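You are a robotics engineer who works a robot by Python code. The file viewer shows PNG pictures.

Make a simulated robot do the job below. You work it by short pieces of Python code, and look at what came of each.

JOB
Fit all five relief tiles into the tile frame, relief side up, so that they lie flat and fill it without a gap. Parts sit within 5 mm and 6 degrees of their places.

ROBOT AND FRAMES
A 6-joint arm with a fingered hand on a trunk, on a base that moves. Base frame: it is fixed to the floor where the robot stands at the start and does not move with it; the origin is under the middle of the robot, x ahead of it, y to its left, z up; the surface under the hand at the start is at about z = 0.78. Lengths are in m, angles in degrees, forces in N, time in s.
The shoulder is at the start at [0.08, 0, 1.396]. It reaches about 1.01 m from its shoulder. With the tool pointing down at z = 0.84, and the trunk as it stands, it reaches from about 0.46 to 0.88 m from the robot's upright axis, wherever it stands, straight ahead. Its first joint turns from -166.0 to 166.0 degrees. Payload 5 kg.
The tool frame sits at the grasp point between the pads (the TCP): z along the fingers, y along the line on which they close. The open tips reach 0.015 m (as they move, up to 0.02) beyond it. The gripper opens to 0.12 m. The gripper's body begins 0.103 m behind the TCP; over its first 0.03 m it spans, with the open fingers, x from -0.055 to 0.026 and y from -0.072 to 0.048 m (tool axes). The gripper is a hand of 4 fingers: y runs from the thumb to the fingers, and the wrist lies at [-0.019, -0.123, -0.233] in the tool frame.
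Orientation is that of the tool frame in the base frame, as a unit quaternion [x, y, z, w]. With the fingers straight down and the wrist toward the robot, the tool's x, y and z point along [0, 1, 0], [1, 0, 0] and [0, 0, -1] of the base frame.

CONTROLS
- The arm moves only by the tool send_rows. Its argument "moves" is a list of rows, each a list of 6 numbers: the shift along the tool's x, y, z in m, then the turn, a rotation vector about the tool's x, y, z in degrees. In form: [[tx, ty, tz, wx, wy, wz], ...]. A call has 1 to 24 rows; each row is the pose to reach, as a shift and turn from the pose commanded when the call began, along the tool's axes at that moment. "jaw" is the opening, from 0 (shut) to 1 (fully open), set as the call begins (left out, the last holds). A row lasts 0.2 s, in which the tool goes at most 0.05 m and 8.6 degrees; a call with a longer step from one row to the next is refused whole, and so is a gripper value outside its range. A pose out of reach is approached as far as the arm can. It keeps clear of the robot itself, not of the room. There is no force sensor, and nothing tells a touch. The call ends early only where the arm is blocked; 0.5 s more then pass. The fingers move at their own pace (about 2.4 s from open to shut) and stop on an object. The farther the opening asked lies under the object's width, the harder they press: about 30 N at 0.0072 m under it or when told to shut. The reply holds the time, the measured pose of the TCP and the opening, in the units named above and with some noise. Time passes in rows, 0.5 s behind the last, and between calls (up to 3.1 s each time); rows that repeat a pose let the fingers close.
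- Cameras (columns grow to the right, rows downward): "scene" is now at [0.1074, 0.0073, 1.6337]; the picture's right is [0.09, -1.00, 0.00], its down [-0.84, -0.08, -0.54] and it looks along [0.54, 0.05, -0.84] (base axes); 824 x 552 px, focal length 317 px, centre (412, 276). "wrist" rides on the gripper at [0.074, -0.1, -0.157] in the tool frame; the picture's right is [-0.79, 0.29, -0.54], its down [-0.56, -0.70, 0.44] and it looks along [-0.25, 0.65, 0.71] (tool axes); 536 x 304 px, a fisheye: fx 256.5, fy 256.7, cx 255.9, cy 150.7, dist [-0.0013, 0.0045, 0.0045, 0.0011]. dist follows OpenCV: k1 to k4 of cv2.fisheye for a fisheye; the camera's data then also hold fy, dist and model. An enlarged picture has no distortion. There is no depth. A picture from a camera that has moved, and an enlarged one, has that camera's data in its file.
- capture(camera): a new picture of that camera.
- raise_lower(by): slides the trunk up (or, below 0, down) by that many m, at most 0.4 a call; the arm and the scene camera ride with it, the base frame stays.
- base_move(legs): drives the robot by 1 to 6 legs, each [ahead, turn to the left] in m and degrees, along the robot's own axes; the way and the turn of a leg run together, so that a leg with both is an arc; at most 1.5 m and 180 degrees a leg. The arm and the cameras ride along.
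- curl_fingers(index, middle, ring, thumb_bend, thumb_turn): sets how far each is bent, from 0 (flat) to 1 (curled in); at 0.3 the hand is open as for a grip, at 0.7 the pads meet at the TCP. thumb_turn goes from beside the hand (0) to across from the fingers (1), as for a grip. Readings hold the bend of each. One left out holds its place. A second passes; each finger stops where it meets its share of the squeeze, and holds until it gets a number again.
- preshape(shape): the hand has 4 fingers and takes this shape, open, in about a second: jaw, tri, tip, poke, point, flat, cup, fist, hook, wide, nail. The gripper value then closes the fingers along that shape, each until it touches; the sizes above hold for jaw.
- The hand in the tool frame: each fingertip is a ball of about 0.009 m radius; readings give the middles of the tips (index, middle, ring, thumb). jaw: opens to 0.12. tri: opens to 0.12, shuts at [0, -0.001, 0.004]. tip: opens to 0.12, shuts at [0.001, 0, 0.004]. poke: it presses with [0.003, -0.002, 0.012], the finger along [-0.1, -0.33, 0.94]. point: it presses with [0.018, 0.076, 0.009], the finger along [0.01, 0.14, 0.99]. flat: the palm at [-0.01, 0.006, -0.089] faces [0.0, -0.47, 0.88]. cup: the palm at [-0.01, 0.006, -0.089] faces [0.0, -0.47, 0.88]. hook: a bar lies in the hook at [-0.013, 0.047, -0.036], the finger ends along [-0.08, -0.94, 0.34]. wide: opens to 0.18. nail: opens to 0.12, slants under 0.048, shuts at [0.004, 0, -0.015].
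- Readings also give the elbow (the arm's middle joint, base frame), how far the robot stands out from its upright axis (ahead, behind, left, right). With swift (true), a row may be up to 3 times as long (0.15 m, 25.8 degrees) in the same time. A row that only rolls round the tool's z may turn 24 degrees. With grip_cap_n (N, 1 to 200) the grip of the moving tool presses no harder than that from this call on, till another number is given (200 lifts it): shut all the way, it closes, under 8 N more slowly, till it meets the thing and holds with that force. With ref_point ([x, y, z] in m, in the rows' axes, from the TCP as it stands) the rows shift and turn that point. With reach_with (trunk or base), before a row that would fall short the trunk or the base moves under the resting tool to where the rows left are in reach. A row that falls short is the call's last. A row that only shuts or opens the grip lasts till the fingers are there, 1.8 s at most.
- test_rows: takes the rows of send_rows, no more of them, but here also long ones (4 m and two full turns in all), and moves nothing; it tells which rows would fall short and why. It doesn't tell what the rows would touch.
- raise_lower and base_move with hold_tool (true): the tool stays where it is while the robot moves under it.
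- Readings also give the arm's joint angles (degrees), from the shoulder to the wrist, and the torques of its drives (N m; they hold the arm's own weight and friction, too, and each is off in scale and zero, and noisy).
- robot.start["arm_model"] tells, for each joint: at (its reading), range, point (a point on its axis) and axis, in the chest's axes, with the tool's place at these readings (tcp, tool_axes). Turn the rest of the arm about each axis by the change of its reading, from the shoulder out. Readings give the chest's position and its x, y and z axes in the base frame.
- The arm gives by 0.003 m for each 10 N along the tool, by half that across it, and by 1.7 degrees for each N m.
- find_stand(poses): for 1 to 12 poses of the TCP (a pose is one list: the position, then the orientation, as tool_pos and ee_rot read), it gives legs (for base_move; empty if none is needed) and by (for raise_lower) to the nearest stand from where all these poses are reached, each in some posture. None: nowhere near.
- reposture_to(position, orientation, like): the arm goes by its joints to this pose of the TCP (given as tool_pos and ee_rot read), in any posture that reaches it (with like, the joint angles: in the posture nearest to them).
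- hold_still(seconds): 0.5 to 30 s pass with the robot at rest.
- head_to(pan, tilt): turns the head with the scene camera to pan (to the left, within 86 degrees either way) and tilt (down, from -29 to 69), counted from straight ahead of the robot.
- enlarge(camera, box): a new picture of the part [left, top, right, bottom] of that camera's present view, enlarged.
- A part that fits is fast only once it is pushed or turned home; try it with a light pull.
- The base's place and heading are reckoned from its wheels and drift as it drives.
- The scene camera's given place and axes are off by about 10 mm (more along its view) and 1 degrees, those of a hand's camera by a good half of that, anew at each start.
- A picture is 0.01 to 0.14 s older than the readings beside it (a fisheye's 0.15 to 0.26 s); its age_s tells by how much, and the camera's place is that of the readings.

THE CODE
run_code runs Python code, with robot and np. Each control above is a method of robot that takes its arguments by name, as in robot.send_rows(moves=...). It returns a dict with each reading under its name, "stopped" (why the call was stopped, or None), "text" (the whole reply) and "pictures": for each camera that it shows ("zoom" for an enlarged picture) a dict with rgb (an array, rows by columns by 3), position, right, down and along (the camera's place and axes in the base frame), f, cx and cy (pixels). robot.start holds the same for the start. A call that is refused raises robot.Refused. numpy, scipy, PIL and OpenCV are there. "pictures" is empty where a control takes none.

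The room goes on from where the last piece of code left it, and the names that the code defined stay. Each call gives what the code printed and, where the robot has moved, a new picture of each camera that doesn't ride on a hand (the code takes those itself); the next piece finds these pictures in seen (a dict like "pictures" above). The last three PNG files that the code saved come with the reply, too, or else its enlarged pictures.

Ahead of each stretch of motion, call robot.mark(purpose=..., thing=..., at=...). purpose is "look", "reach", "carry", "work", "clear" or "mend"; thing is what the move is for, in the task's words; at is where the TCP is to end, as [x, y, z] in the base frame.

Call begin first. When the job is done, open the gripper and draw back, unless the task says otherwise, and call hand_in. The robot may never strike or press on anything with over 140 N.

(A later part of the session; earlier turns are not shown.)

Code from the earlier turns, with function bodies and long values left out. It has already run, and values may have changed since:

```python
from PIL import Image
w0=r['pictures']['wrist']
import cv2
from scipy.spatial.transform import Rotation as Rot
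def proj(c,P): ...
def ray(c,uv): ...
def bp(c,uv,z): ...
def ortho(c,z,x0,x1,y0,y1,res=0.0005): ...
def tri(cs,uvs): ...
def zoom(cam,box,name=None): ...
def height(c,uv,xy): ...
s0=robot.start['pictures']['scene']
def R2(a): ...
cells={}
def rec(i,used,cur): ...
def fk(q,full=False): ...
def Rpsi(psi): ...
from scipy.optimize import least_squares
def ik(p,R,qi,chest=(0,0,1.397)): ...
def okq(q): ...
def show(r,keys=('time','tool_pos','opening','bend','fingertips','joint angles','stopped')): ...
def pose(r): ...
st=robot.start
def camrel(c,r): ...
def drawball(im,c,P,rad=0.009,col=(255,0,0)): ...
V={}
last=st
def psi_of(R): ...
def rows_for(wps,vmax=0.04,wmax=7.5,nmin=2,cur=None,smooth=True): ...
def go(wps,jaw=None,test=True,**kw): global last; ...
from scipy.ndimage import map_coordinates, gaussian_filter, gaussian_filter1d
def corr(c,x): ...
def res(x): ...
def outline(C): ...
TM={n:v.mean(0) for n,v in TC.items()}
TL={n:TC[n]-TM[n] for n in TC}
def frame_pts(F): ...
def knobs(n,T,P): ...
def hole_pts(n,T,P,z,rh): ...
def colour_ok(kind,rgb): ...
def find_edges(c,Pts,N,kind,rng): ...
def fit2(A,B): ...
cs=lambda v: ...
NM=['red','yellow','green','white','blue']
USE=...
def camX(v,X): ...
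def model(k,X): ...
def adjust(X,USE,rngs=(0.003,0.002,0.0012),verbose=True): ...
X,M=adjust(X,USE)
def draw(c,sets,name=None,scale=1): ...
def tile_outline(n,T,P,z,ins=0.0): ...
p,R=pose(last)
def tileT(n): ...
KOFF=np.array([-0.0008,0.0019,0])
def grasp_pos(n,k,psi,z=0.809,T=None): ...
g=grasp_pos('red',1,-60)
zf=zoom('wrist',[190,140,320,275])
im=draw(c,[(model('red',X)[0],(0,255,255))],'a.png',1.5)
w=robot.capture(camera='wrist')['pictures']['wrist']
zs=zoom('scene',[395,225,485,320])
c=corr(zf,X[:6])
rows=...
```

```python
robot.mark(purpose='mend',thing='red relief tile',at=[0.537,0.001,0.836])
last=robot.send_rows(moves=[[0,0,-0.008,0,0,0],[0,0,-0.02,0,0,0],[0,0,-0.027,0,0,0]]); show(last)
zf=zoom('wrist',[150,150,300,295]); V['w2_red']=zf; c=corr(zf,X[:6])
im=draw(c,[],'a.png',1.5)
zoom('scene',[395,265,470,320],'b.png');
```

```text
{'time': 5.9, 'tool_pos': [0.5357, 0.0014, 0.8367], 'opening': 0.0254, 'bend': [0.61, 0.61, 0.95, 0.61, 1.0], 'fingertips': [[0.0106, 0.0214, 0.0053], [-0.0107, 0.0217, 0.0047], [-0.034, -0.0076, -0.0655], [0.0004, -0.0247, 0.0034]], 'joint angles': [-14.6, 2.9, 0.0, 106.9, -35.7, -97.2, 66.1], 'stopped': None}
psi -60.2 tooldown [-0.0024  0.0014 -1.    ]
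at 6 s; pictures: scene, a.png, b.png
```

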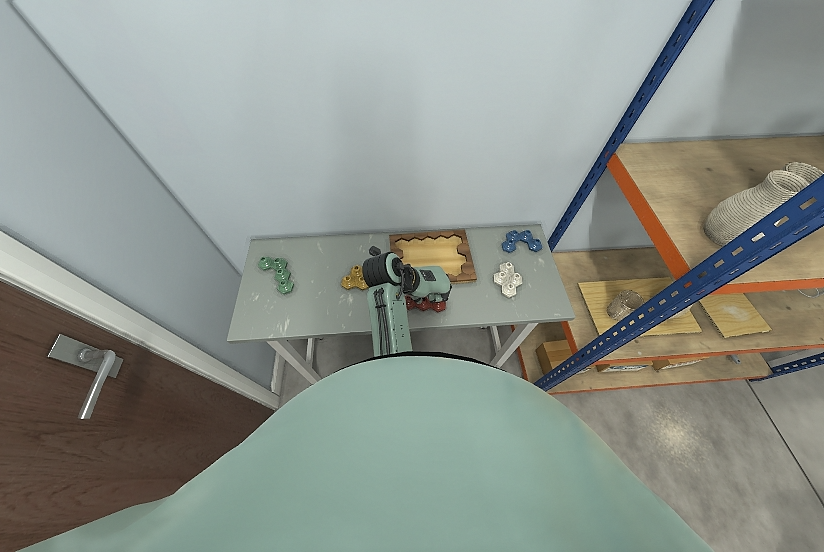

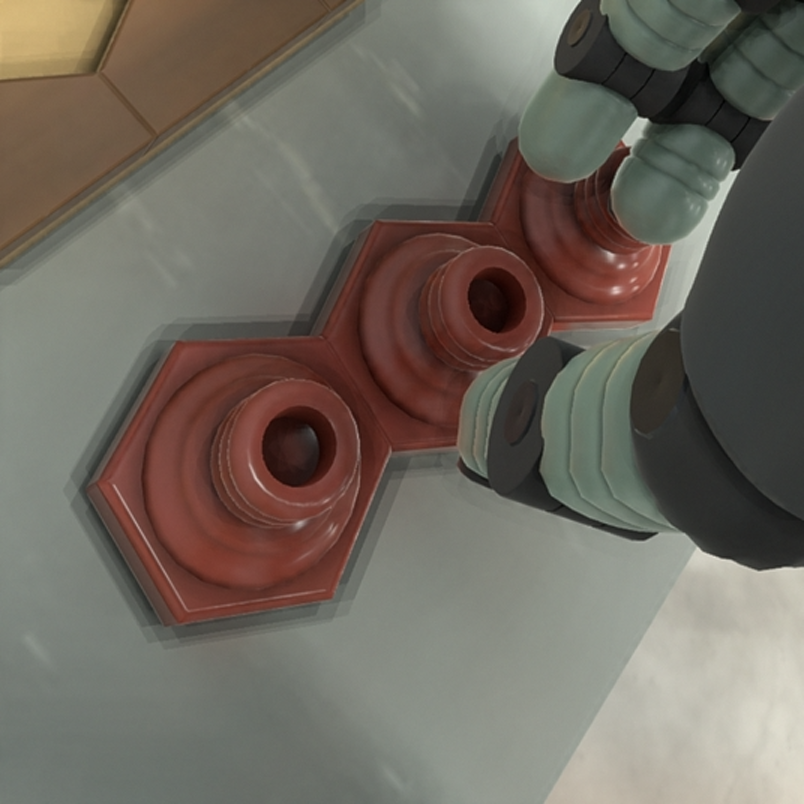

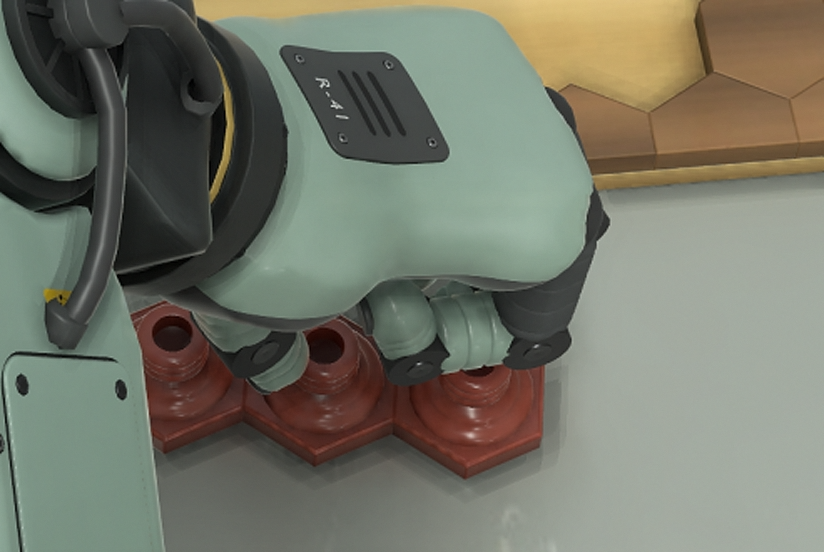

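```python
def cw(z): return corr(z,X[:6])
def csn(z): return corr(z,X[6:12])
def fit_tile(n,cams,T0,z=None,rngs=(0.003,0.0015,0.001),freez=False,verbose=True):
    z=X[19] if z is None else z; x=np.r_[T0,z]
    for rng in rngs:
        M=[(c,find_edges(c,*hole_pts(n,x[:3],X[18],x[3],X[20]),n,rng)) for c in cams]; M=[m for m in M if len(m[1])]
        def res(y):
            P_=hole_pts(n,y[:3],X[18],y[3],X[20])[0]
            return np.concatenate([((proj(c,P_[E[:,0].astype(int)])-E[:,1:3])*E[:,3:5]).sum(1)/E[:,5]/0.0002 for c,E in M]+[[(y[3]-z)/(0.01 if freez else 1e-6)]])
        s=least_squares(res,x,x_scale=[1e-3,1e-3,1,1e-3],loss='cauchy'); x=s.x
    if verbose: print(n,x.round(4),'n',[np.bincount(E[:,0].astype(int)//20,minlength=len(TL[n])).tolist() for c,E in M],'med mm %.2f'%(np.median(np.abs(s.fun))*0.2))
    return x
c=cw(zf); k=bp(c,np.array([(298,447),(496,300)])/1.5,0.8103); T0_,e=fit2(TL['red'][:2]*X[18],k[:,:2]); print(T0_)
Tr=fit_tile('red',[c],T0_)[:3]
p,R=pose(last); print('knobs in tool',(np.c_[knobs('red',Tr,X[18]),[0.81]*3]-p)@R)
```

```text
[0.53747874 0.00687896 0.49085708]
red [0.5376 0.0068 0.4705 0.8103] n [[20, 20, 1]] med mm 0.25
knobs in tool [[ 0.02598491 -0.0421866   0.0267665 ]
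 [ 0.00436995 -0.00371012  0.02670299]
 [-0.01724501  0.03476635  0.02663947]]
at 6 s; pictures: none, as the robot has not moved
```

```python
def tool_bp(c,uv,xpl,r):
    p,R=pose(r); o=R.T@(c['position']-p); d=ray(c,np.array(uv,float))@R; t=(xpl-o[0])/d[...,0]; return o+d*t[...,None]
zz=zoom('wrist',[215,105,335,270],'a.png'); c=cw(zz)
# side view of the hand, resampled on the planes of the finger sides
p,R=pose(last); ims=[]
for xpl in (0.0195,0.0105):
    ys=np.arange(-0.07,0.07,0.0002); zs=np.arange(-0.08,0.025,0.0002); Z,Y=np.meshgrid(zs,ys,indexing='ij')
    uv=proj(c,p+np.stack([np.full_like(Y,xpl),Y,Z],-1)@R.T).astype(np.float32)
    im=cv2.remap(c['rgb'],uv[...,0],uv[...,1],cv2.INTER_CUBIC)
    for t in np.array(last['fingertips'])[[0,3]]: cv2.circle(im,(int((t[1]+0.07)/0.0002),int((t[2]+0.08)/0.0002)),45,(255,0,0),1)
    ims.append(im)
Image.fromarray(np.hstack(ims)).save('b.png')
```

```text
at 6 s; pictures: a.png, b.png
```

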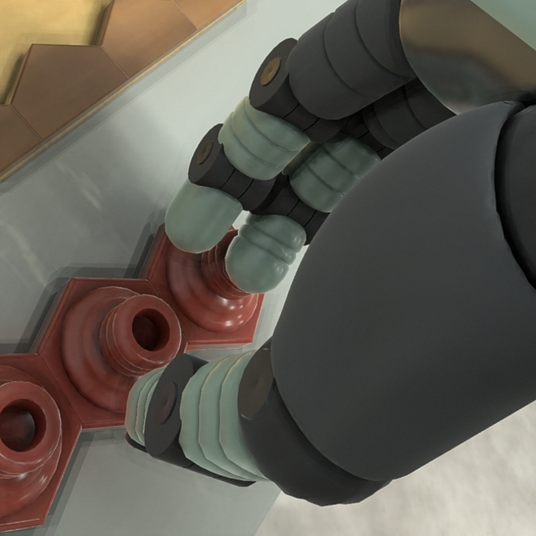

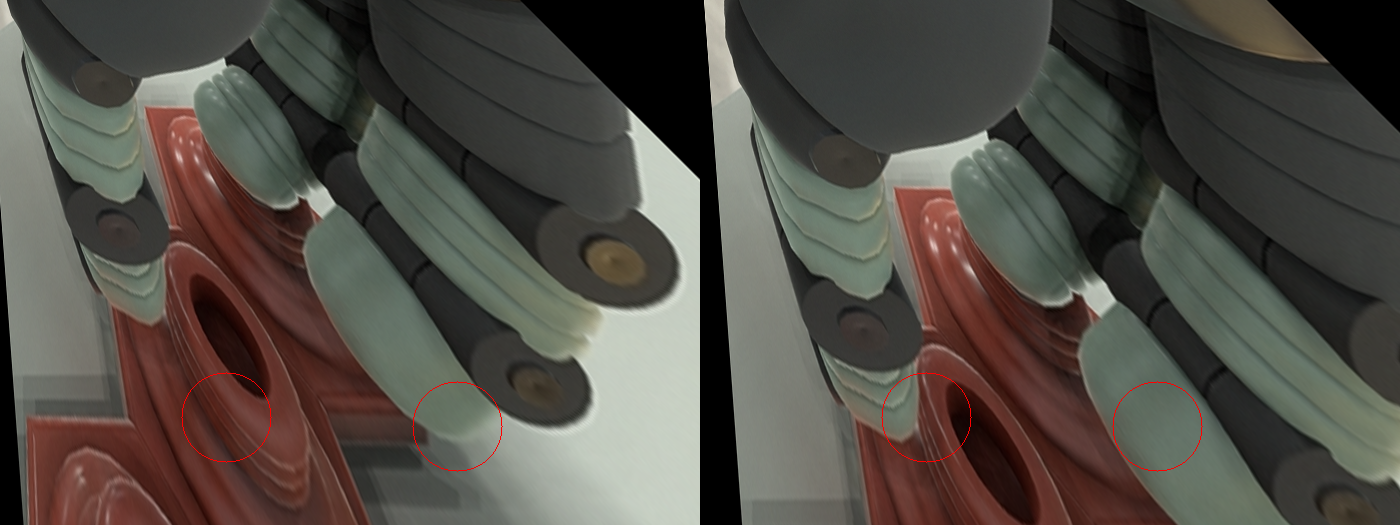

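```python
zs1=zoom('scene',[330,215,480,250]); zw1=zoom('wrist',[0,0,200,70])
V['w2']=robot.capture(camera='wrist')['pictures']['wrist']
tc=bp(csn(s0),[(251,239),(540,224)],0.7805); print(tc)
A_=np.degrees(np.arctan2(tc[1,0]-tc[0,0],tc[0,1]-tc[1,1])); print(A_)
nW=np.array([np.cos(np.radians(A_)),np.sin(np.radians(A_)),0]); tW=np.array([-nW[1],nW[0],0])
import matplotlib; matplotlib.use('Agg'); import matplotlib.pyplot as plt
fig,ax=plt.subplots(figsize=(12,7))
d0=tc[0]@nW; print('edge',d0,'row0 centre',(np.r_[X[12:14]+R2(X[14])@cells[(0,3)]*X[16],0])@nW,(np.r_[X[12:14]+R2(X[14])@cells[(0,0)]*X[16],0])@nW)
for nm,c in [('scene',csn(zs1)),('w0',cw(V['w0_z4'])),('w1',cw(V['w1_frameL'])),('w2',cw(V['w2']))]:
    ds=np.arange(-0.02,0.07,0.0002); tt=np.arange(-0.04,0.05,0.002)
    Pp=(d0+ds)[:,None,None]*nW+tt[None,:,None]*tW+[0,0,0.7805]
    uv=proj(c,Pp); L=map_coordinates(c['rgb'].astype(float).mean(2),[uv[...,1],uv[...,0]],order=1,cval=np.nan)
    ax.plot(ds*1000,np.nanmean(L,1),label=nm+' slope %.3f'%((c['position'][2]-0.7805)/(d0-c['position']@nW)))
ax.legend(); ax.grid(); ax.set_xticks(range(-20,70,5)); fig.savefig('a.png')
Image.fromarray(zs1['rgb']).save('b.png'); Image.fromarray(zw1['rgb']).save('c.png')
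```

```text
[[ 0.72465489  0.60733845  0.7805    ]
 [ 0.89457462 -0.37481113  0.7805    ]]
9.815466104691467
Traceback (most recent call last):
  File "code23", line 7, in <module>
    import matplotlib; matplotlib.use('Agg'); import matplotlib.pyplot as plt
    ^^^^^^^^^^^^^^^^^
ModuleNotFoundError: No module named 'matplotlib'
at 6 s; pictures: 048_zoom.png, 049_zoom.png
```

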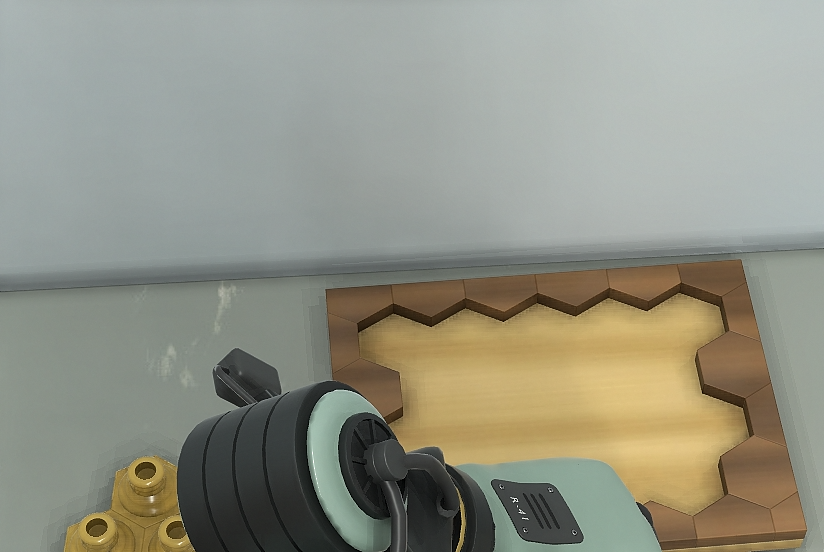

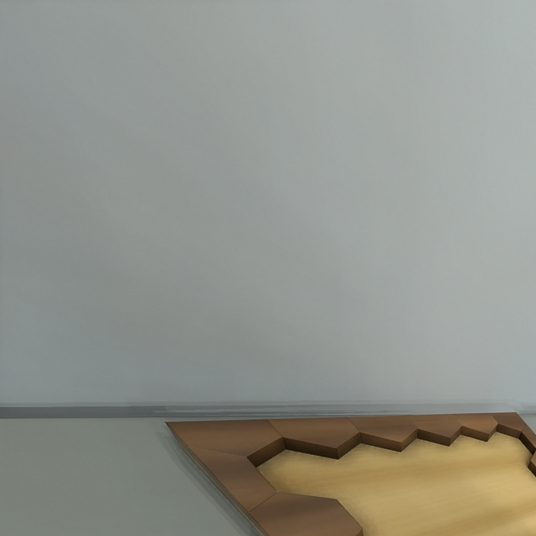

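```python
d0=tc[0]@nW; print('edge',d0,'row0 centres',[(np.r_[X[12:14]+R2(X[14])@cells[(0,j)]*X[16],0])@nW for j in range(5)])
zk=zoom('scene',[255,335,335,405],'a.png'); zk2=zoom('scene',[130,140,260,290],'b.png')
zk3=zoom('scene',[470,310,560,380],'c.png')
```

```text
edge 0.8175836508114908 row0 centres [np.float64(0.748418455241881), np.float64(0.7494864490462242), np.float64(0.7505544428505674), np.float64(0.7516224366549107), np.float64(0.7526904304592539)]
at 6 s; pictures: a.png, b.png, c.png
```

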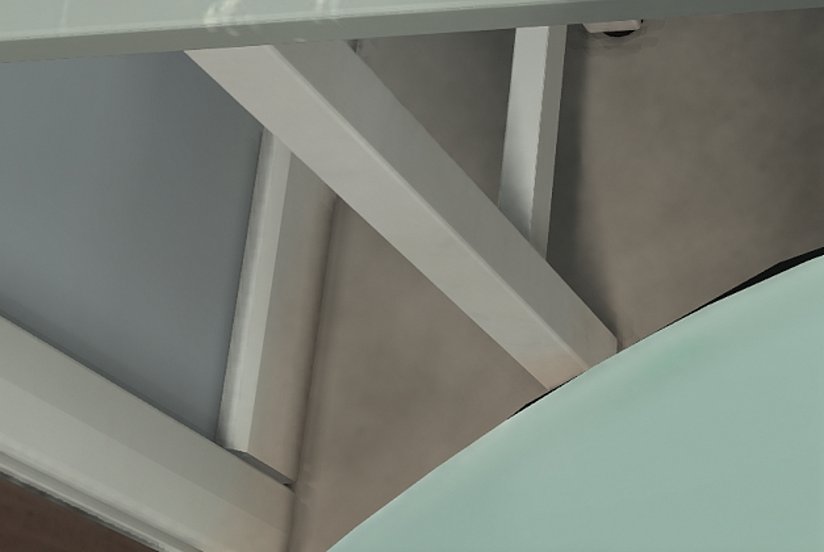

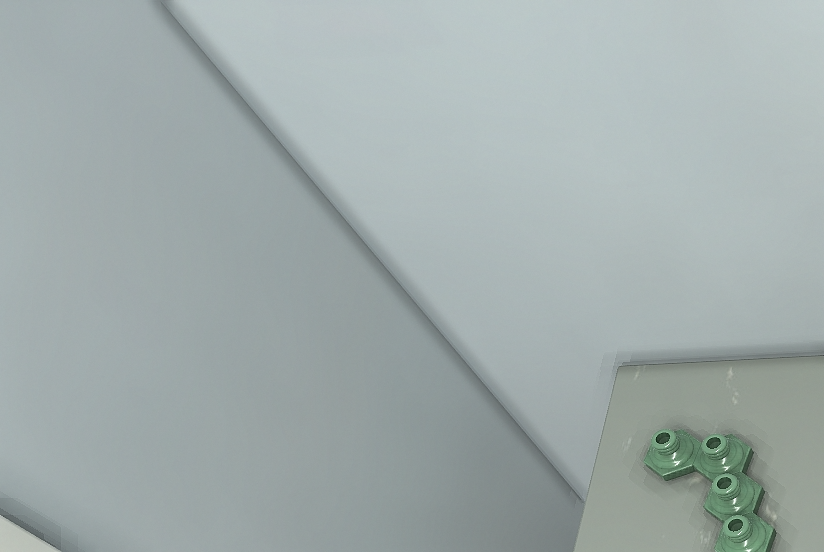

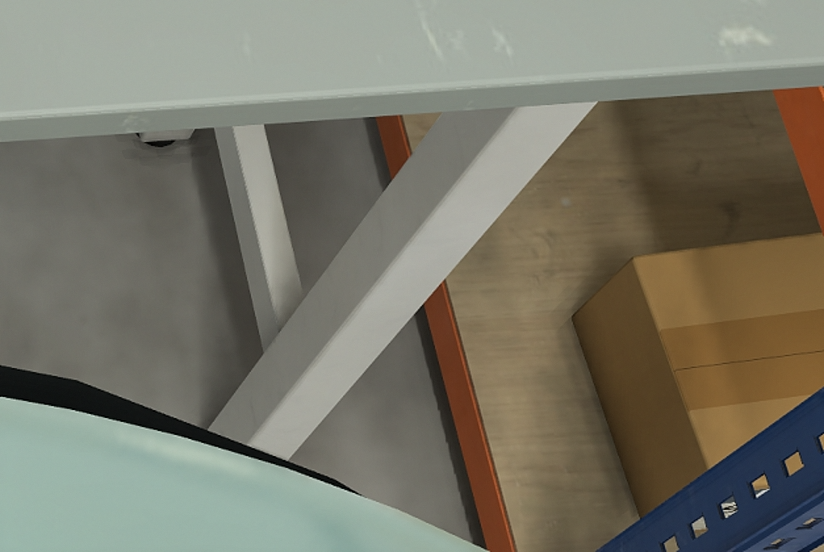

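```python
c=csn(zk); fl=bp(c,[(335,205),(296,482)],0.0); print(fl, fl@tW)
top=height(c,(240,447),fl[1,:2]); print('skirt top',top)
wl=bp(c,[(218,441),(262,130)],top[2]+0.005); print(wl@tW)
c=csn(zk2); o=c['position']
for uv in [(162,0),(370,247),(583,502)]:
    d=ray(c,np.array(uv,float))
    for tl in (fl[0]@tW,(wl@tW).mean()):
        t=(tl-o@tW)/(d@tW); P_=o+t*d; print(uv,P_.round(3),'wall n',(P_@nW).round(4),'edge',round(d0,4))
```

```text
[[0.53675148 0.69309875 0.        ]
 [0.36597769 0.66441751 0.        ]] [0.59145015 0.59230148]
skirt top [0.36655512 0.66418979 0.09679639]
[0.60329776 0.6055157 ]
(162, 0) [0.694 0.72  1.167] wall n 0.8065 edge 0.8176
(162, 0) [0.706 0.736 1.157] wall n 0.8216 edge 0.8176
(370, 247) [0.693 0.72  0.951] wall n 0.806 edge 0.8176
(370, 247) [0.706 0.736 0.937] wall n 0.821 edge 0.8176
(583, 502) [0.69  0.72  0.578] wall n 0.8031 edge 0.8176
(583, 502) [0.703 0.735 0.555] wall n 0.8181 edge 0.8176
at 6 s; pictures: none, as the robot has not moved
```

```python
def Rof(psi,tx=0.0,ty=0.0): return Rpsi(psi)@Rot.from_rotvec(np.radians([tx,ty,0])).as_matrix()
def decomp(R,near=None):
    z=R[:,2]; ax=np.cross([0,0,-1.],z); s_=np.linalg.norm(ax); rv=ax/max(s_,1e-12)*np.arcsin(min(s_,1))
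    Rz=Rot.from_rotvec(-rv).as_matrix()@R; ps=psi_of(Rz); t=np.degrees(Rz.T@rv)
    return np.array([ps,t[0],t[1]])
GP=np.array([-0.0003,0.001,0.0043])
def rows_for(wps,vmax=0.04,wmax=7.5,nmin=2,cur=None,slow_end=0.0,vend=0.008):
    """wps: list of (pos,(psi,tx,ty)); corners are rounded; the last slow_end metres go at vend a row"""
    p0,R0=pose(last) if cur is None else cur
    W=np.array([[*p0,*decomp(R0)]]+[[*p,*a] for p,a in wps],float)
    if len(W)>2:
        for _ in range(3):
            Q=[W[0]]
            for a,b in zip(W[:-1],W[1:]): Q+= [0.75*a+0.25*b,0.25*a+0.75*b]
            W=np.array(Q+[W[-1]])
    W=np.vstack([np.linspace(a,b,8,endpoint=False) for a,b in zip(W[:-1],W[1:])]+[W[-1:]])
    D=np.diff(W,axis=0); dl=np.linalg.norm(D[:,:3],axis=1); rem=np.cumsum(dl[::-1])[::-1]
    vv=np.where(rem<slow_end,vend,np.minimum(vmax,vend+(rem-slow_end)*0.8)) if slow_end>0 else vmax
    s=np.r_[0,np.cumsum(np.maximum(dl/vv,np.linalg.norm(D[:,3:],axis=1)/wmax)+1e-7)]
    n=max(nmin,int(np.ceil(s[-1]+1.6)))
    k=np.arange(n)+0.5; ramp=min(1.6,n/2); v=np.minimum(1,np.minimum(k,n-k)/ramp); u=np.cumsum(v)/v.sum()*s[-1]
    P=np.stack([np.interp(u,s,W[:,j]) for j in range(6)],1)
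    rows=[[float(x) for x in (*(R0.T@(w[:3]-p0)),*np.degrees(Rot.from_matrix(R0.T@Rof(*w[3:])).as_rotvec()))] for w in P]
    return rows,P
def go(wps,jaw=None,**kw):
    global last
    extra={k:kw.pop(k) for k in ('grip_cap_n','reach_with') if k in kw}
    rows,P=rows_for(wps,**kw)
    if jaw is not None: extra['jaw']=jaw
    last=robot.send_rows(moves=rows,**extra); show(last)
    p,R=pose(last); print('rows',len(rows),'err mm',((p-P[-1,:3])*1000).round(1),'ori',decomp(R).round(2)); return last
def grasp_pose(kxy,psi,tx=-4.0,zc=0.8045):
    return np.r_[kxy,zc]-Rof(psi,tx)@GP,(psi,tx,0.0)
kn=knobs('red',Tr,X[18])[1]; g,o=grasp_pose(kn,-34.5); print(g,o, decomp(Rof(-34.5,-4,1)))
wps=[(g+[0,0,0.028],o),(g+[0,0,0.018],o),(g,o)]
print(rows_for(wps,slow_end=0.02)[1].round(4))
robot.mark(purpose='mend',thing='red relief tile',at=g.tolist())
go(wps,jaw=0.26,slow_end=0.02)
zf=zoom('wrist',[170,140,320,295]); c=cw(zf)
draw(c,[(hole_pts('red',Tr,X[18],X[19],X[20])[0],(0,255,255))],'a.png',1.5)
zoom('scene',[395,265,470,320],'b.png');
```

```text
[0.53668384 0.0078112  0.80871977] (-34.5, -4.0, 0.0) [-34.5  -4.    1. ]
[[ 5.35800e-01  2.00000e-03  8.36700e-01 -5.79263e+01 -2.26600e-01
  -7.41000e-02]
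 [ 5.36000e-01  3.70000e-03  8.36700e-01 -5.10943e+01 -1.32710e+00
  -5.25000e-02]
 [ 5.36300e-01  5.50000e-03  8.36600e-01 -4.38068e+01 -2.50090e+00
  -2.94000e-02]
 [ 5.36600e-01  7.30000e-03  8.34900e-01 -3.65193e+01 -3.67470e+00
  -6.40000e-03]
 [ 5.36700e-01  7.80000e-03  8.26400e-01 -3.45000e+01 -4.00000e+00
   0.00000e+00]
 [ 5.36700e-01  7.80000e-03  8.18600e-01 -3.45000e+01 -4.00000e+00
   0.00000e+00]
 [ 5.36700e-01  7.80000e-03  8.11200e-01 -3.45000e+01 -4.00000e+00
   0.00000e+00]
 [ 5.36700e-01  7.80000e-03  8.08700e-01 -3.45000e+01 -4.00000e+00
   0.00000e+00]]
{'time': 7.8, 'tool_pos': [0.5372, 0.0085, 0.8077], 'opening': 0.029, 'bend': [0.59, 0.6, 0.95, 0.61, 1.0], 'fingertips': [[0.0111, 0.0252, 0.0058], [-0.0106, 0.025, 0.0045], [-0.034, -0.0076, -0.0655], [0.0004, -0.0259, 0.0043]], 'joint angles': [-11.9, -5.4, 0.0, 109.4, -29.3, -75.0, 46.8], 'stopped': None}
psi -34.57 tooldown [ 0.0615 -0.0354 -0.9975]
rows 8 err mm [ 0.5  0.7 -1. ] ori [-34.56  -4.06   0.33]
at 8 s; pictures: scene, a.png, b.png
```

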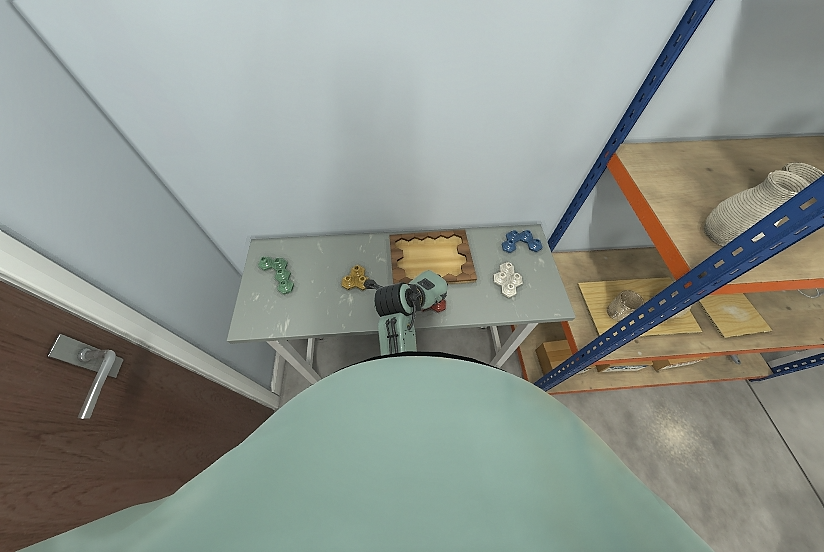

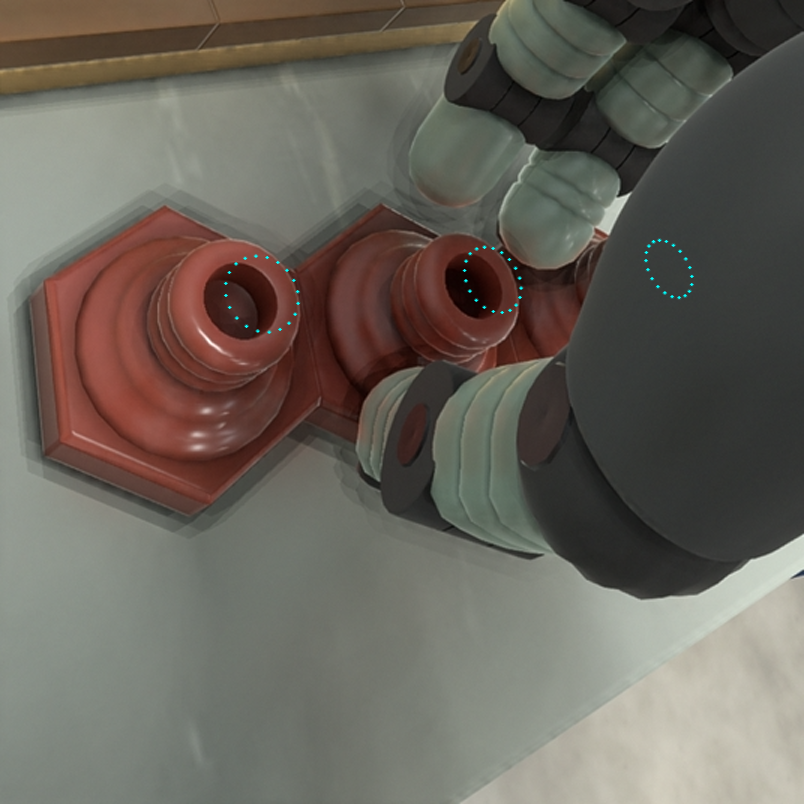

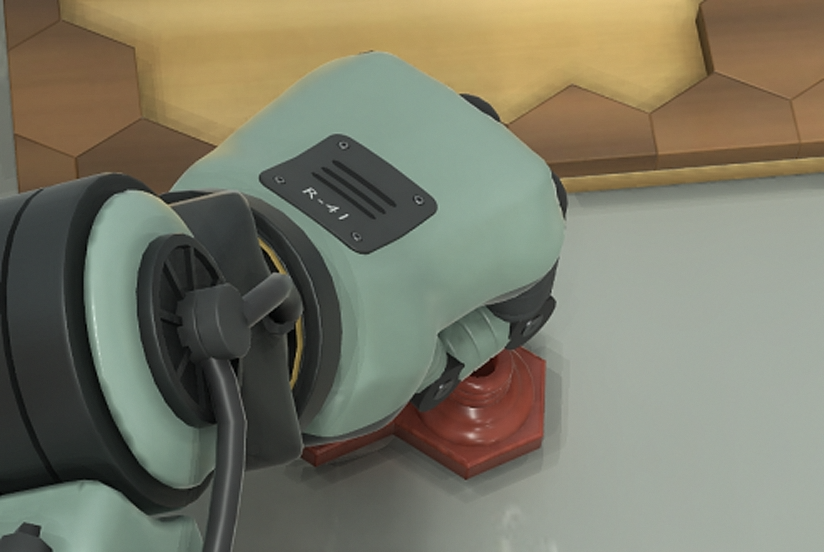

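```python
V['w3_red']=zf; V['w3_frameL']=zoom('wrist',[40,10,190,160]); V['w3_frameR']=zoom('wrist',[170,10,320,160]); V['w3']=robot.capture(camera='wrist')['pictures']['wrist']
V['s_red2']=zoom('scene',[395,265,470,320])
draw(cw(V['w3']),[(model('frame',X)[0],(0,255,255)),(model('yellow',X)[0],(0,255,255))],'a.png',2)
draw(cw(V['w2']),[(model('frame',X)[0],(0,255,255)),(model('yellow',X)[0],(0,255,255)),(hole_pts('red',Tr,X[18],X[19],X[20])[0],(0,255,255))],'b.png',2)
draw(csn(V['s_red2']),[(model('frame',X)[0],(0,255,255)),(hole_pts('red',Tr,X[18],X[19],X[20])[0],(0,255,255)),(tile_outline('red',Tr,X[18],0.7805,0.0005),(255,255,0))],'c.png',1.4);
```

```text
at 8 s; pictures: a.png, b.png, c.png
```

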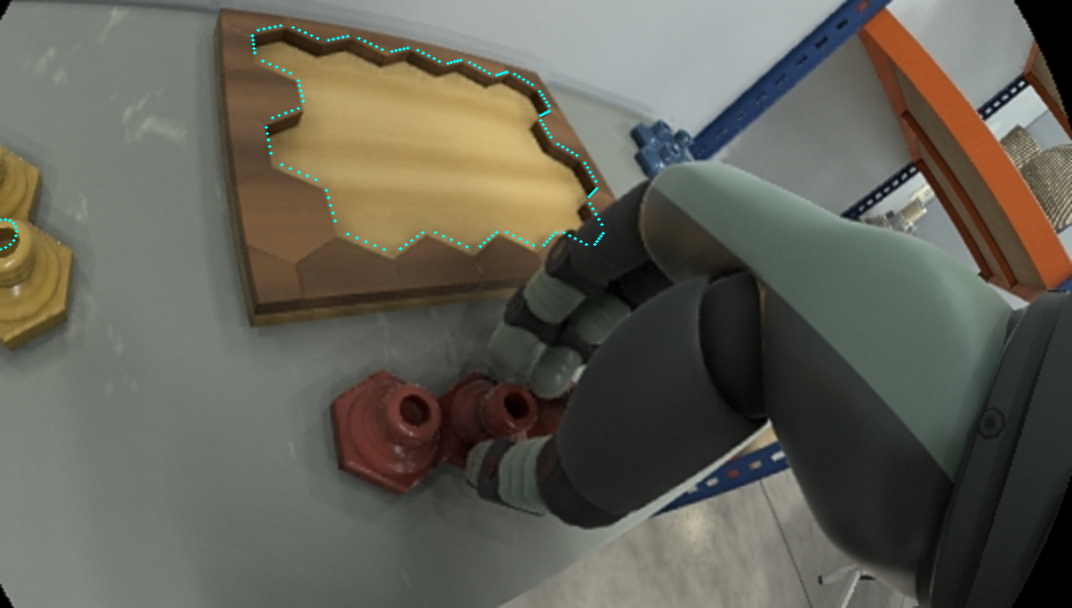

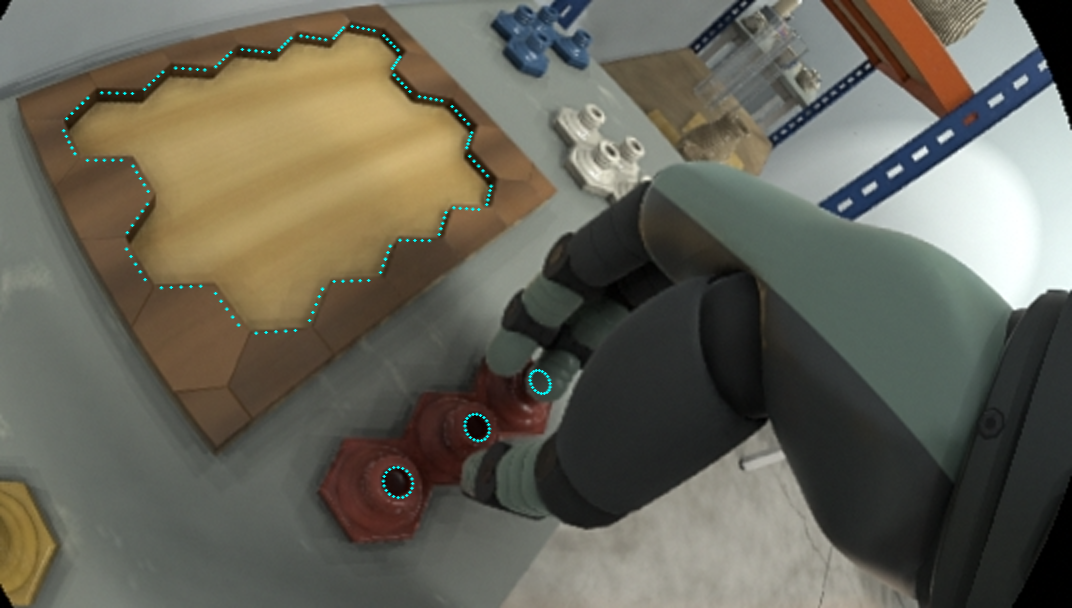

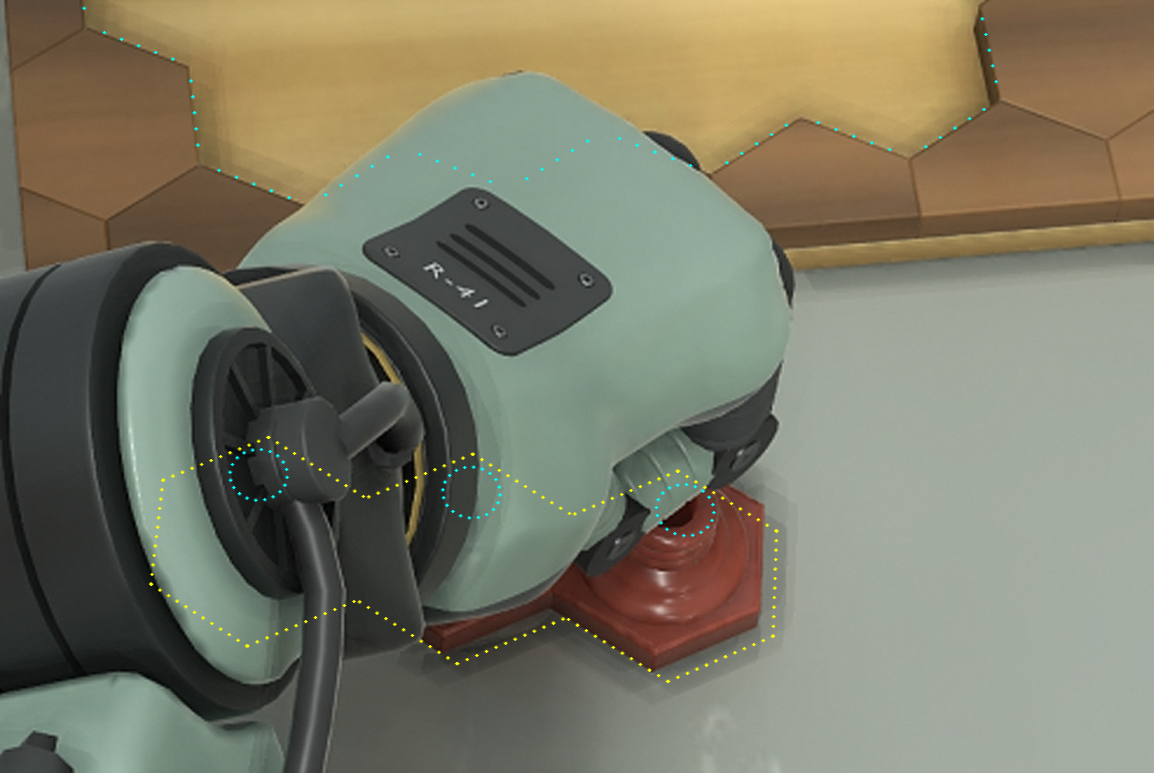

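```python
V['w2_f']=V['w2']
def nuis(c,d,piv):
    """world-frame small motion d (shift, rotvec) about pivot"""
    Rm=Rot.from_rotvec(d[3:6]).as_matrix(); e=dict(c); e['position']=Rm@(c['position']-piv)+piv+d[:3]
    for k in ('right','down','along'): e[k]=Rm@c[k]
    return e
CT=np.array([0.0752,-0.101,-0.1578]); 
RCT=np.mean([camrel(w0,st)[1],camrel(V['w3'],last)[1]],0); u_,_,vt_=np.linalg.svd(RCT); RCT=u_@vt_
print(camrel(V['w3'],last)[0])
def tool_from_given(c):
    Rc=np.stack([c['right'],c['down'],c['along']],1); R=Rc@RCT.T; return c['position']-R@CT,R
PID=['w0','w1','w2','w3']
USE2=dict(USE); USE2.update({'w2_f':['frame'],'w2_red':['red2'],'w3_frameL':['frame'],'w3_frameR':['frame'],'w3_red':['red2']})
Y=np.r_[X,Tr+[0.002,0.003,0],np.zeros(24)]
def camY(v,Y):
    c=camX(v,Y)
    if v[0]=='w':
        i=PID.index(v[:2]); c=nuis(c,Y[39+6*i:45+6*i],tool_from_given(V[v])[0])
    return c
def modelY(k,Y): return hole_pts('red',Y[36:39],Y[18],Y[19],Y[20]) if k=='red2' else model(k,Y)
for rng in (0.005,0.004,0.002,0.0012):
    M=[(v,k,find_edges(camY(v,Y),*modelY(k,Y),k.rstrip('2'),rng if v[:2] in('w2','w3') else 0.0012)) for v in USE2 for k in USE2[v]]
    M=[m for m in M if len(m[2])>3]
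    def res(x,split=False):
        md={k:modelY(k,x)[0] for k in {m[1] for m in M}}
        out=[((proj(camY(v,x),md[k][E[:,0].astype(int)])-E[:,1:3])*E[:,3:5]).sum(1)/E[:,5]/0.0004 for v,k,E in M]
        if split: return out
        return np.concatenate(out+[x[:3]/0.004,x[3:6]/0.008,x[6:9]/0.01,x[9:12]/0.015,(x[12:39]-Y[12:39])*1e-2,x[39:]/np.tile([0.001]*3+[0.003]*3,4)])
    sc=np.full(len(Y),0.001); sc[14]=1; sc[23:39:3]=1
    Y=least_squares(res,Y,x_scale=sc,loss='soft_l1').x
for (v,k,E),r_ in zip(M,res(Y,True)): print(v,k,len(E),'med mm %.2f'%(np.median(np.abs(r_))*0.4))
print('wrist',Y[:3].round(4),np.degrees(Y[3:6]).round(2),'scene',Y[6:9].round(4),np.degrees(Y[9:12]).round(2))
print('frame',Y[12:18].round(5),'tile P,z,rh',Y[18:21].round(5)); print(Y[21:39].reshape(-1,3).round(4))
for i in range(4): print(PID[i],(Y[39+6*i:42+6*i]*1000).round(1),np.degrees(Y[42+6*i:45+6*i]).round(2))
```

```text
[ 0.07372595 -0.09999158 -0.15754628]
s_frame0b frame 96 med mm 0.06
s_frame0b red 60 med mm 0.06
s_frame1 frame 92 med mm 0.10
s_frame1 red 60 med mm 0.06
s_y0 yellow 60 med mm 0.05
s_g0 green 80 med mm 0.04
s_w0 white 80 med mm 0.06
s_b1 blue 80 med mm 0.04
w0_frame frame 124 med mm 0.09
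w0_red red 58 med mm 0.06
w0_yel yellow 60 med mm 0.05
w1_frameL frame 79 med mm 0.09
w1_frameR frame 78 med mm 0.11
w1_red red 60 med mm 0.02
w1_bw blue 80 med mm 0.10
w1_bw white 60 med mm 0.10
w2_f frame 132 med mm 0.10
w2_red red2 41 med mm 0.13
w3_frameL frame 54 med mm 0.10
w3_frameR frame 88 med mm 0.14
w3_red red2 40 med mm 0.12
wrist [-0.0005  0.0015 -0.0019] [ 0.34 -0.29  0.14] scene [-0.0027  0.0045  0.0047] [-0.56  0.36 -0.61]
frame [ 7.040500e-01 -1.340000e-03  1.147047e+01  7.988100e-01  4.427000e-02
  5.600000e-04] tile P,z,rh [0.04427 0.809   0.00594]
[[ 5.368000e-01 -1.200000e-03  2.419000e-01]
 [ 6.004000e-01  2.233000e-01  6.394590e+01]
 [ 5.985000e-01  4.716000e-01 -6.038450e+01]
 [ 6.495000e-01 -2.459000e-01  6.066010e+01]
 [ 8.066000e-01 -2.983000e-01 -1.718247e+02]
 [ 5.386000e-01  1.000000e-02  7.113000e-01]]
w0 [-0.4 -0.4  0.2] [-0.06 -0.12  0.03]
w1 [-0.8 -0.8 -0.1] [ 0.08 -0.07  0.08]
w2 [ 0.3  1.2 -3.9] [ 0.06 -0.03 -0.04]
w3 [1.1 0.3 2. ] [-0.03  0.03 -0.04]
at 8 s; pictures: none, as the robot has not moved
```

```python
robot.mark(purpose='reach',thing='red relief tile',at=list(last['tool_pos']))
last=robot.send_rows(moves=[[0,0,0,0,0,0]],jaw=0.0,grip_cap_n=15); show(last)
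V['w4_red']=zoom('wrist',[160,150,310,295],'a.png'); V['w4_frameL']=zoom('wrist',[90,0,220,140]); V['w4_frameR']=zoom('wrist',[180,10,320,140]); V['w4_yel']=zoom('wrist',[0,70,60,180])
zoom('scene',[395,265,470,320],'b.png');
```

```text
{'time': 9.3, 'tool_pos': [0.537, 0.008, 0.8091], 'opening': 0.0135, 'bend': [0.66, 0.66, 0.98, 0.64, 1.0], 'fingertips': [[0.0118, 0.0144, 0.0051], [-0.0111, 0.015, 0.0035], [-0.0337, -0.008, -0.0715], [-0.0006, -0.0184, 0.0037]], 'joint angles': [-12.0, -5.4, 0.0, 109.5, -29.4, -75.1, 46.8], 'stopped': None}
psi -34.67 tooldown [ 0.0606 -0.0382 -0.9974]
at 9 s; pictures: scene, a.png, b.png
```

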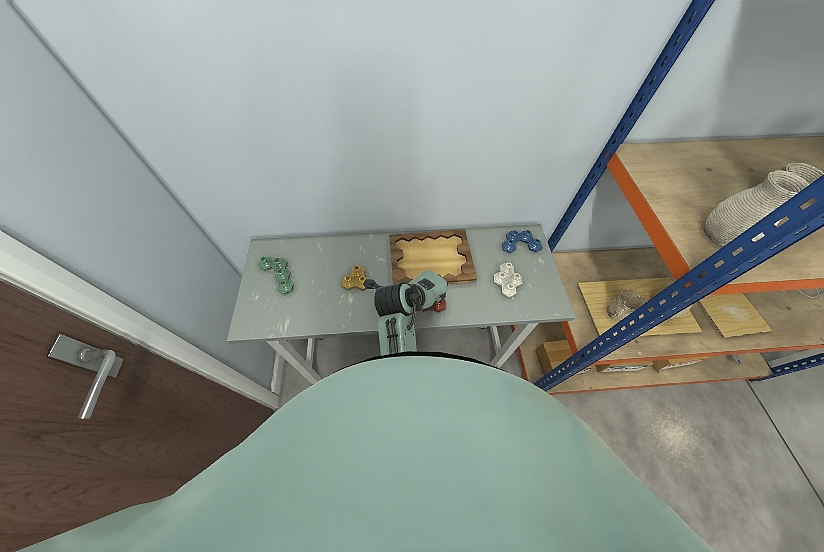

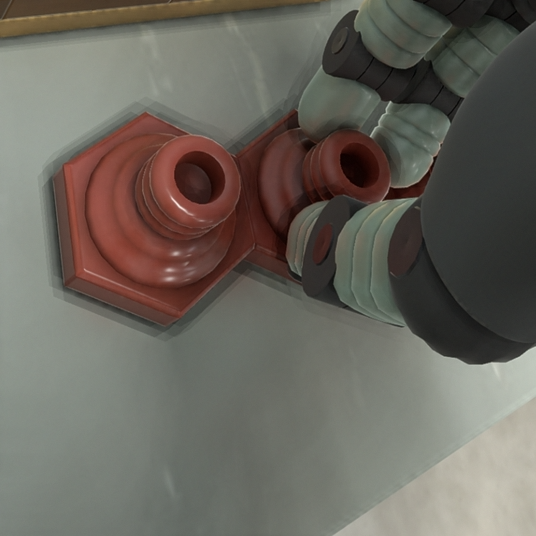

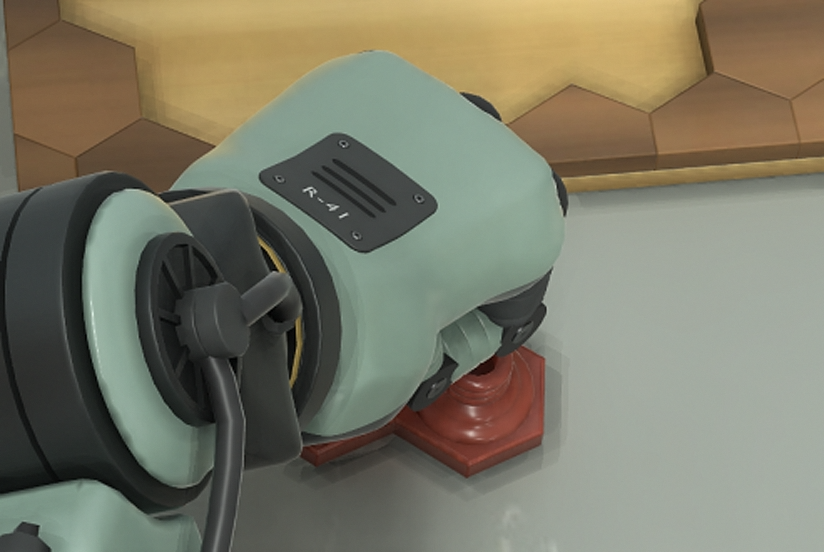

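```python
def ba(USEb,Y0,extra,pids,rngs=(0.003,0.0015,0.001)):
    """extra: dict name->(tile, pose); pids: dict id->(sig_t,sig_r,lag 6-vector or None)"""
    en=list(extra); pl=list(pids); ne=36+3*len(en)
    Y=np.r_[Y0[:36],np.concatenate([extra[e][1] for e in en]) if en else [],np.zeros(7*len(pl))]
    def camY(v,Y):
        c=camX(v,Y)
        if v[0]=='w':
            pid=v.split('_')[0]; i=ne+7*pl.index(pid); d=Y[i:i+6].copy()
            if pids[pid][2] is not None: d+=Y[i+6]*1000*np.array(pids[pid][2])
            c=nuis(c,d,tool_from_given(V[v])[0])
        return c
    def modelY(k,Y):
        if k in extra: i=36+3*en.index(k); return hole_pts(extra[k][0],Y[i:i+3],Y[18],Y[19]+extra[k][2],Y[20])
        return model(k,Y)
    sig=np.concatenate([[pids[p][0]]*3+[pids[p][1]]*3+[0.001] for p in pl])
    for rng in rngs:
        M=[(v,k,find_edges(camY(v,Y),*modelY(k,Y),extra[k][0] if k in extra else k,rng)) for v in USEb for k in USEb[v]]
        M=[m for m in M if len(m[2])>3]
        def res(x,split=False):
            md={k:modelY(k,x)[0] for k in {m[1] for m in M}}; cams={v:camY(v,x) for v in {m[0] for m in M}}
            out=[((proj(cams[v],md[k][E[:,0].astype(int)])-E[:,1:3])*E[:,3:5]).sum(1)/E[:,5]/0.0004 for v,k,E in M]
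            if split: return out
            return np.concatenate(out+[x[:3]/0.004,x[3:6]/0.008,x[6:9]/0.01,x[9:12]/0.015,(x[12:ne]-Y[12:ne])*1e-2,x[ne:]/sig])
        sc=np.full(len(Y),0.001); sc[14]=1; sc[23:ne:3]=1
        Y=least_squares(res,Y,x_scale=sc,loss='soft_l1').x
    print(' '.join('%s/%s:%d,%.2f'%(v,k,len(E),np.median(np.abs(r_))*0.4) for (v,k,E),r_ in zip(M,res(Y,True))))
    print('wrist',Y[:3].round(4),np.degrees(Y[3:6]).round(2),'scene',Y[6:9].round(4),np.degrees(Y[9:12]).round(2))
    print('frame',Y[12:18].round(5),'tile P,z,rh',Y[18:21].round(5)); print(Y[21:ne].reshape(-1,3).round(4).tolist())
    for i,p in enumerate(pl): j=ne+7*i; print(p,(Y[j:j+3]*1000).round(1),np.degrees(Y[j+3:j+6]).round(2),'lag',(Y[j+6]*1000).round(2))
    return Y
np.set_printoptions(suppress=True)
USE3=dict(USE2); USE3.update({'w4_frameL':['frame'],'w4_frameR':['frame'],'w4_red':['red3']})
PIDS={'w0':(0.0004,0.001,None),'w1':(0.0005,0.001,[0.0016,-0.0021,0.0042,0,0,np.radians(1.9)]),'w2':(0.0005,0.001,[0,0,-0.007,0,0,0]),'w3':(0.0005,0.001,[0,0,0.0035,0,0,0]),'w4':(0.0004,0.001,None)}
EX={'red2':('red',Y[36:39],0),'red3':('red',Y[36:39],0)}
Y2=ba(USE3,Y,EX,PIDS,rngs=(0.004,0.003,0.0015,0.001))
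```

```text
s_frame0b/frame:96,0.07 s_frame0b/red:60,0.06 s_frame1/frame:92,0.11 s_frame1/red:60,0.06 s_y0/yellow:60,0.05 s_g0/green:80,0.04 s_w0/white:80,0.06 s_b1/blue:80,0.03 w0_frame/frame:124,0.08 w0_red/red:57,0.07 w0_yel/yellow:60,0.05 w1_frameL/frame:79,0.09 w1_frameR/frame:77,0.09 w1_red/red:60,0.02 w1_bw/blue:80,0.10 w1_bw/white:60,0.09 w2_f/frame:132,0.11 w2_red/red2:41,0.12 w3_frameL/frame:54,0.10 w3_frameR/frame:88,0.14 w3_red/red2:40,0.12 w4_frameL/frame:71,0.10 w4_frameR/frame:84,0.12 w4_red/red3:40,0.03
wrist [-0.001   0.0028  0.0005] [ 0.6  -0.53 -0.18] scene [0.0014 0.0052 0.0106] [-0.58  0.1  -1.02]
frame [ 0.70317 -0.00003 11.95708  0.79811  0.04399  0.00058] tile P,z,rh [0.044   0.80821 0.00591]
[[0.537, -0.0014, 0.729], [0.5983, 0.2224, 64.4273], [0.5943, 0.4693, -59.8945], [0.6511, -0.2436, 61.155], [0.8076, -0.2944, -171.3344], [0.5386, 0.0098, 1.2079], [0.539, 0.0096, 1.8627]]
w0 [-0.3 -0.1  0.1] [-0.08 -0.09  0.05] lag 0.0
w1 [-1.3 -0.6  0.2] [ 0.05 -0.04 -0.01] lag 0.05
w2 [-0.1  1.1 -0. ] [ 0.02 -0.01 -0.01] lag 0.45
w3 [0.5 0.  0. ] [-0.03  0.02 -0.01] lag 0.82
w4 [ 0.8  0.  -0.2] [ 0.03  0.   -0.01] lag 0.0
at 9 s; pictures: none, as the robot has not moved
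```

```python
def corr(c,x):
    Rc=np.stack([c['right'],c['down'],c['along']],1); Rn=Rc@Rot.from_rotvec(x[3:6]).as_matrix()
    d=dict(c); d['position']=c['position']+Rc@x[:3]; d['right'],d['down'],d['along']=Rn.T
    if c.get('model')!='fisheye': d['cx']=c['cx']-0.5; d['cy']=c['cy']-0.5
    return d
USE3.pop('w2_f'); USE3.pop('w2_red'); PIDS.pop('w2')
Y2=ba(USE3,Y2,{'red2':('red',Y2[36:39],0),'red3':('red',Y2[39:42],0)},PIDS,rngs=(0.003,0.0015,0.001))
X=Y2[:36].copy(); Tg=Y2[39:42].copy()
def H(R,p): M_=np.eye(4); M_[:3,:3]=R; M_[:3,3]=p; return M_
def Rz(a): return Rot.from_euler('z',a,degrees=True).as_matrix()
def Htile(T,ztop): return H(Rz(T[2]),[T[0],T[1],ztop])     # origin: centroid at knob-top level
def Htarget(n,dz=0.0): return Htile(np.r_[X[12:14]+R2(X[14])@TM[n]*X[16],X[14]],X[19]+0.010+dz)
def Htool(r=None): p,R=pose(last if r is None else r); return H(R,p)
HT=np.linalg.inv(Htool())@Htile(Tg,X[19]); print(HT.round(4))
def tool_for(Ht): M_=Ht@np.linalg.inv(HT); return M_[:3,3],tuple(decomp(M_[:3,:3]))
pt,ot=tool_for(Htarget('red',0.018)); pt=pt-0.004*nW; p0,R0=pose(last); o0=tuple(decomp(R0))
wps=[(p0+[0,0,0.045],o0),(pt+[-0.04,0,0.018],ot),(pt,ot)]
rows,P=rows_for(wps,slow_end=0.01,vend=0.006); print(P.round(4)); print(robot.test_rows(moves=rows)['text'])
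```

```text
s_frame0b/frame:96,0.07 s_frame0b/red:60,0.05 s_frame1/frame:92,0.12 s_frame1/red:60,0.06 s_y0/yellow:60,0.04 s_g0/green:80,0.04 s_w0/white:80,0.05 s_b1/blue:80,0.04 w0_frame/frame:124,0.07 w0_red/red:57,0.04 w0_yel/yellow:60,0.04 w1_frameL/frame:79,0.08 w1_frameR/frame:77,0.07 w1_red/red:60,0.04 w1_bw/blue:80,0.10 w1_bw/white:60,0.08 w3_frameL/frame:54,0.12 w3_frameR/frame:88,0.12 w3_red/red2:40,0.04 w4_frameL/frame:71,0.11 w4_frameR/frame:84,0.12 w4_red/red3:40,0.03
wrist [-0.0009  0.0016 -0.0006] [ 0.62 -0.55 -0.18] scene [0.0002 0.0038 0.0092] [-0.6   0.1  -1.01]
frame [ 0.70327  0.00076 11.94176  0.79965  0.04399  0.00056] tile P,z,rh [0.04401 0.80965 0.00591]
[[0.5372, -0.0005, 0.7286], [0.5986, 0.2234, 64.4182], [0.5947, 0.4704, -59.9052], [0.6513, -0.2427, 61.1426], [0.8079, -0.2936, -171.3469], [0.5392, 0.0104, 1.1897], [0.5392, 0.0103, 1.8509]]
w0 [-0.2 -0.2 -0. ] [-0.03 -0.08  0.04] lag -0.0
w1 [-1.8 -0.1  0.2] [ 0.06 -0.05 -0.  ] lag 0.05
w3 [0.4 0.1 0. ] [-0.04  0.04 -0.01] lag 0.83
w4 [ 0.4  0.2 -0.2] [ 0.03  0.   -0.02] lag 0.0
[[ 0.5949  0.8038  0.0031  0.0032]
 [ 0.8016 -0.5936  0.0716  0.0006]
 [ 0.0594 -0.0401 -0.9974 -0.0005]
 [ 0.      0.      0.      1.    ]]
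[[  0.537    0.008    0.8213 -34.6645  -4.1052   0.1773]
 [  0.5551   0.0039   0.8473 -33.6795  -4.1052   0.1773]
 [  0.5926  -0.0045   0.8533 -31.6387  -4.1052   0.1773]
 [  0.6306  -0.0131   0.8546 -29.5719  -4.1052   0.1773]
 [  0.6687  -0.0215   0.8543 -27.5582  -4.1052   0.1773]
 [  0.7069  -0.0291   0.8525 -25.7204  -4.1052   0.1773]
 [  0.7367  -0.0335   0.8481 -24.6458  -4.1052   0.1773]
 [  0.7497  -0.0338   0.8429 -24.5737  -4.1052   0.1773]
 [  0.7559  -0.0338   0.8401 -24.5737  -4.1052   0.1773]
 [  0.7609  -0.0338   0.8379 -24.5737  -4.1052   0.1773]
 [  0.7625  -0.0338   0.8371 -24.5737  -4.1052   0.1773]]
every row is in reach
fingertips at the last pose, as now bent (base frame): [[0.782, -0.028, 0.831], [0.773, -0.049, 0.832], [0.738, -0.058, 0.905], [0.747, -0.025, 0.83]]
at 9 s; pictures: scene
```

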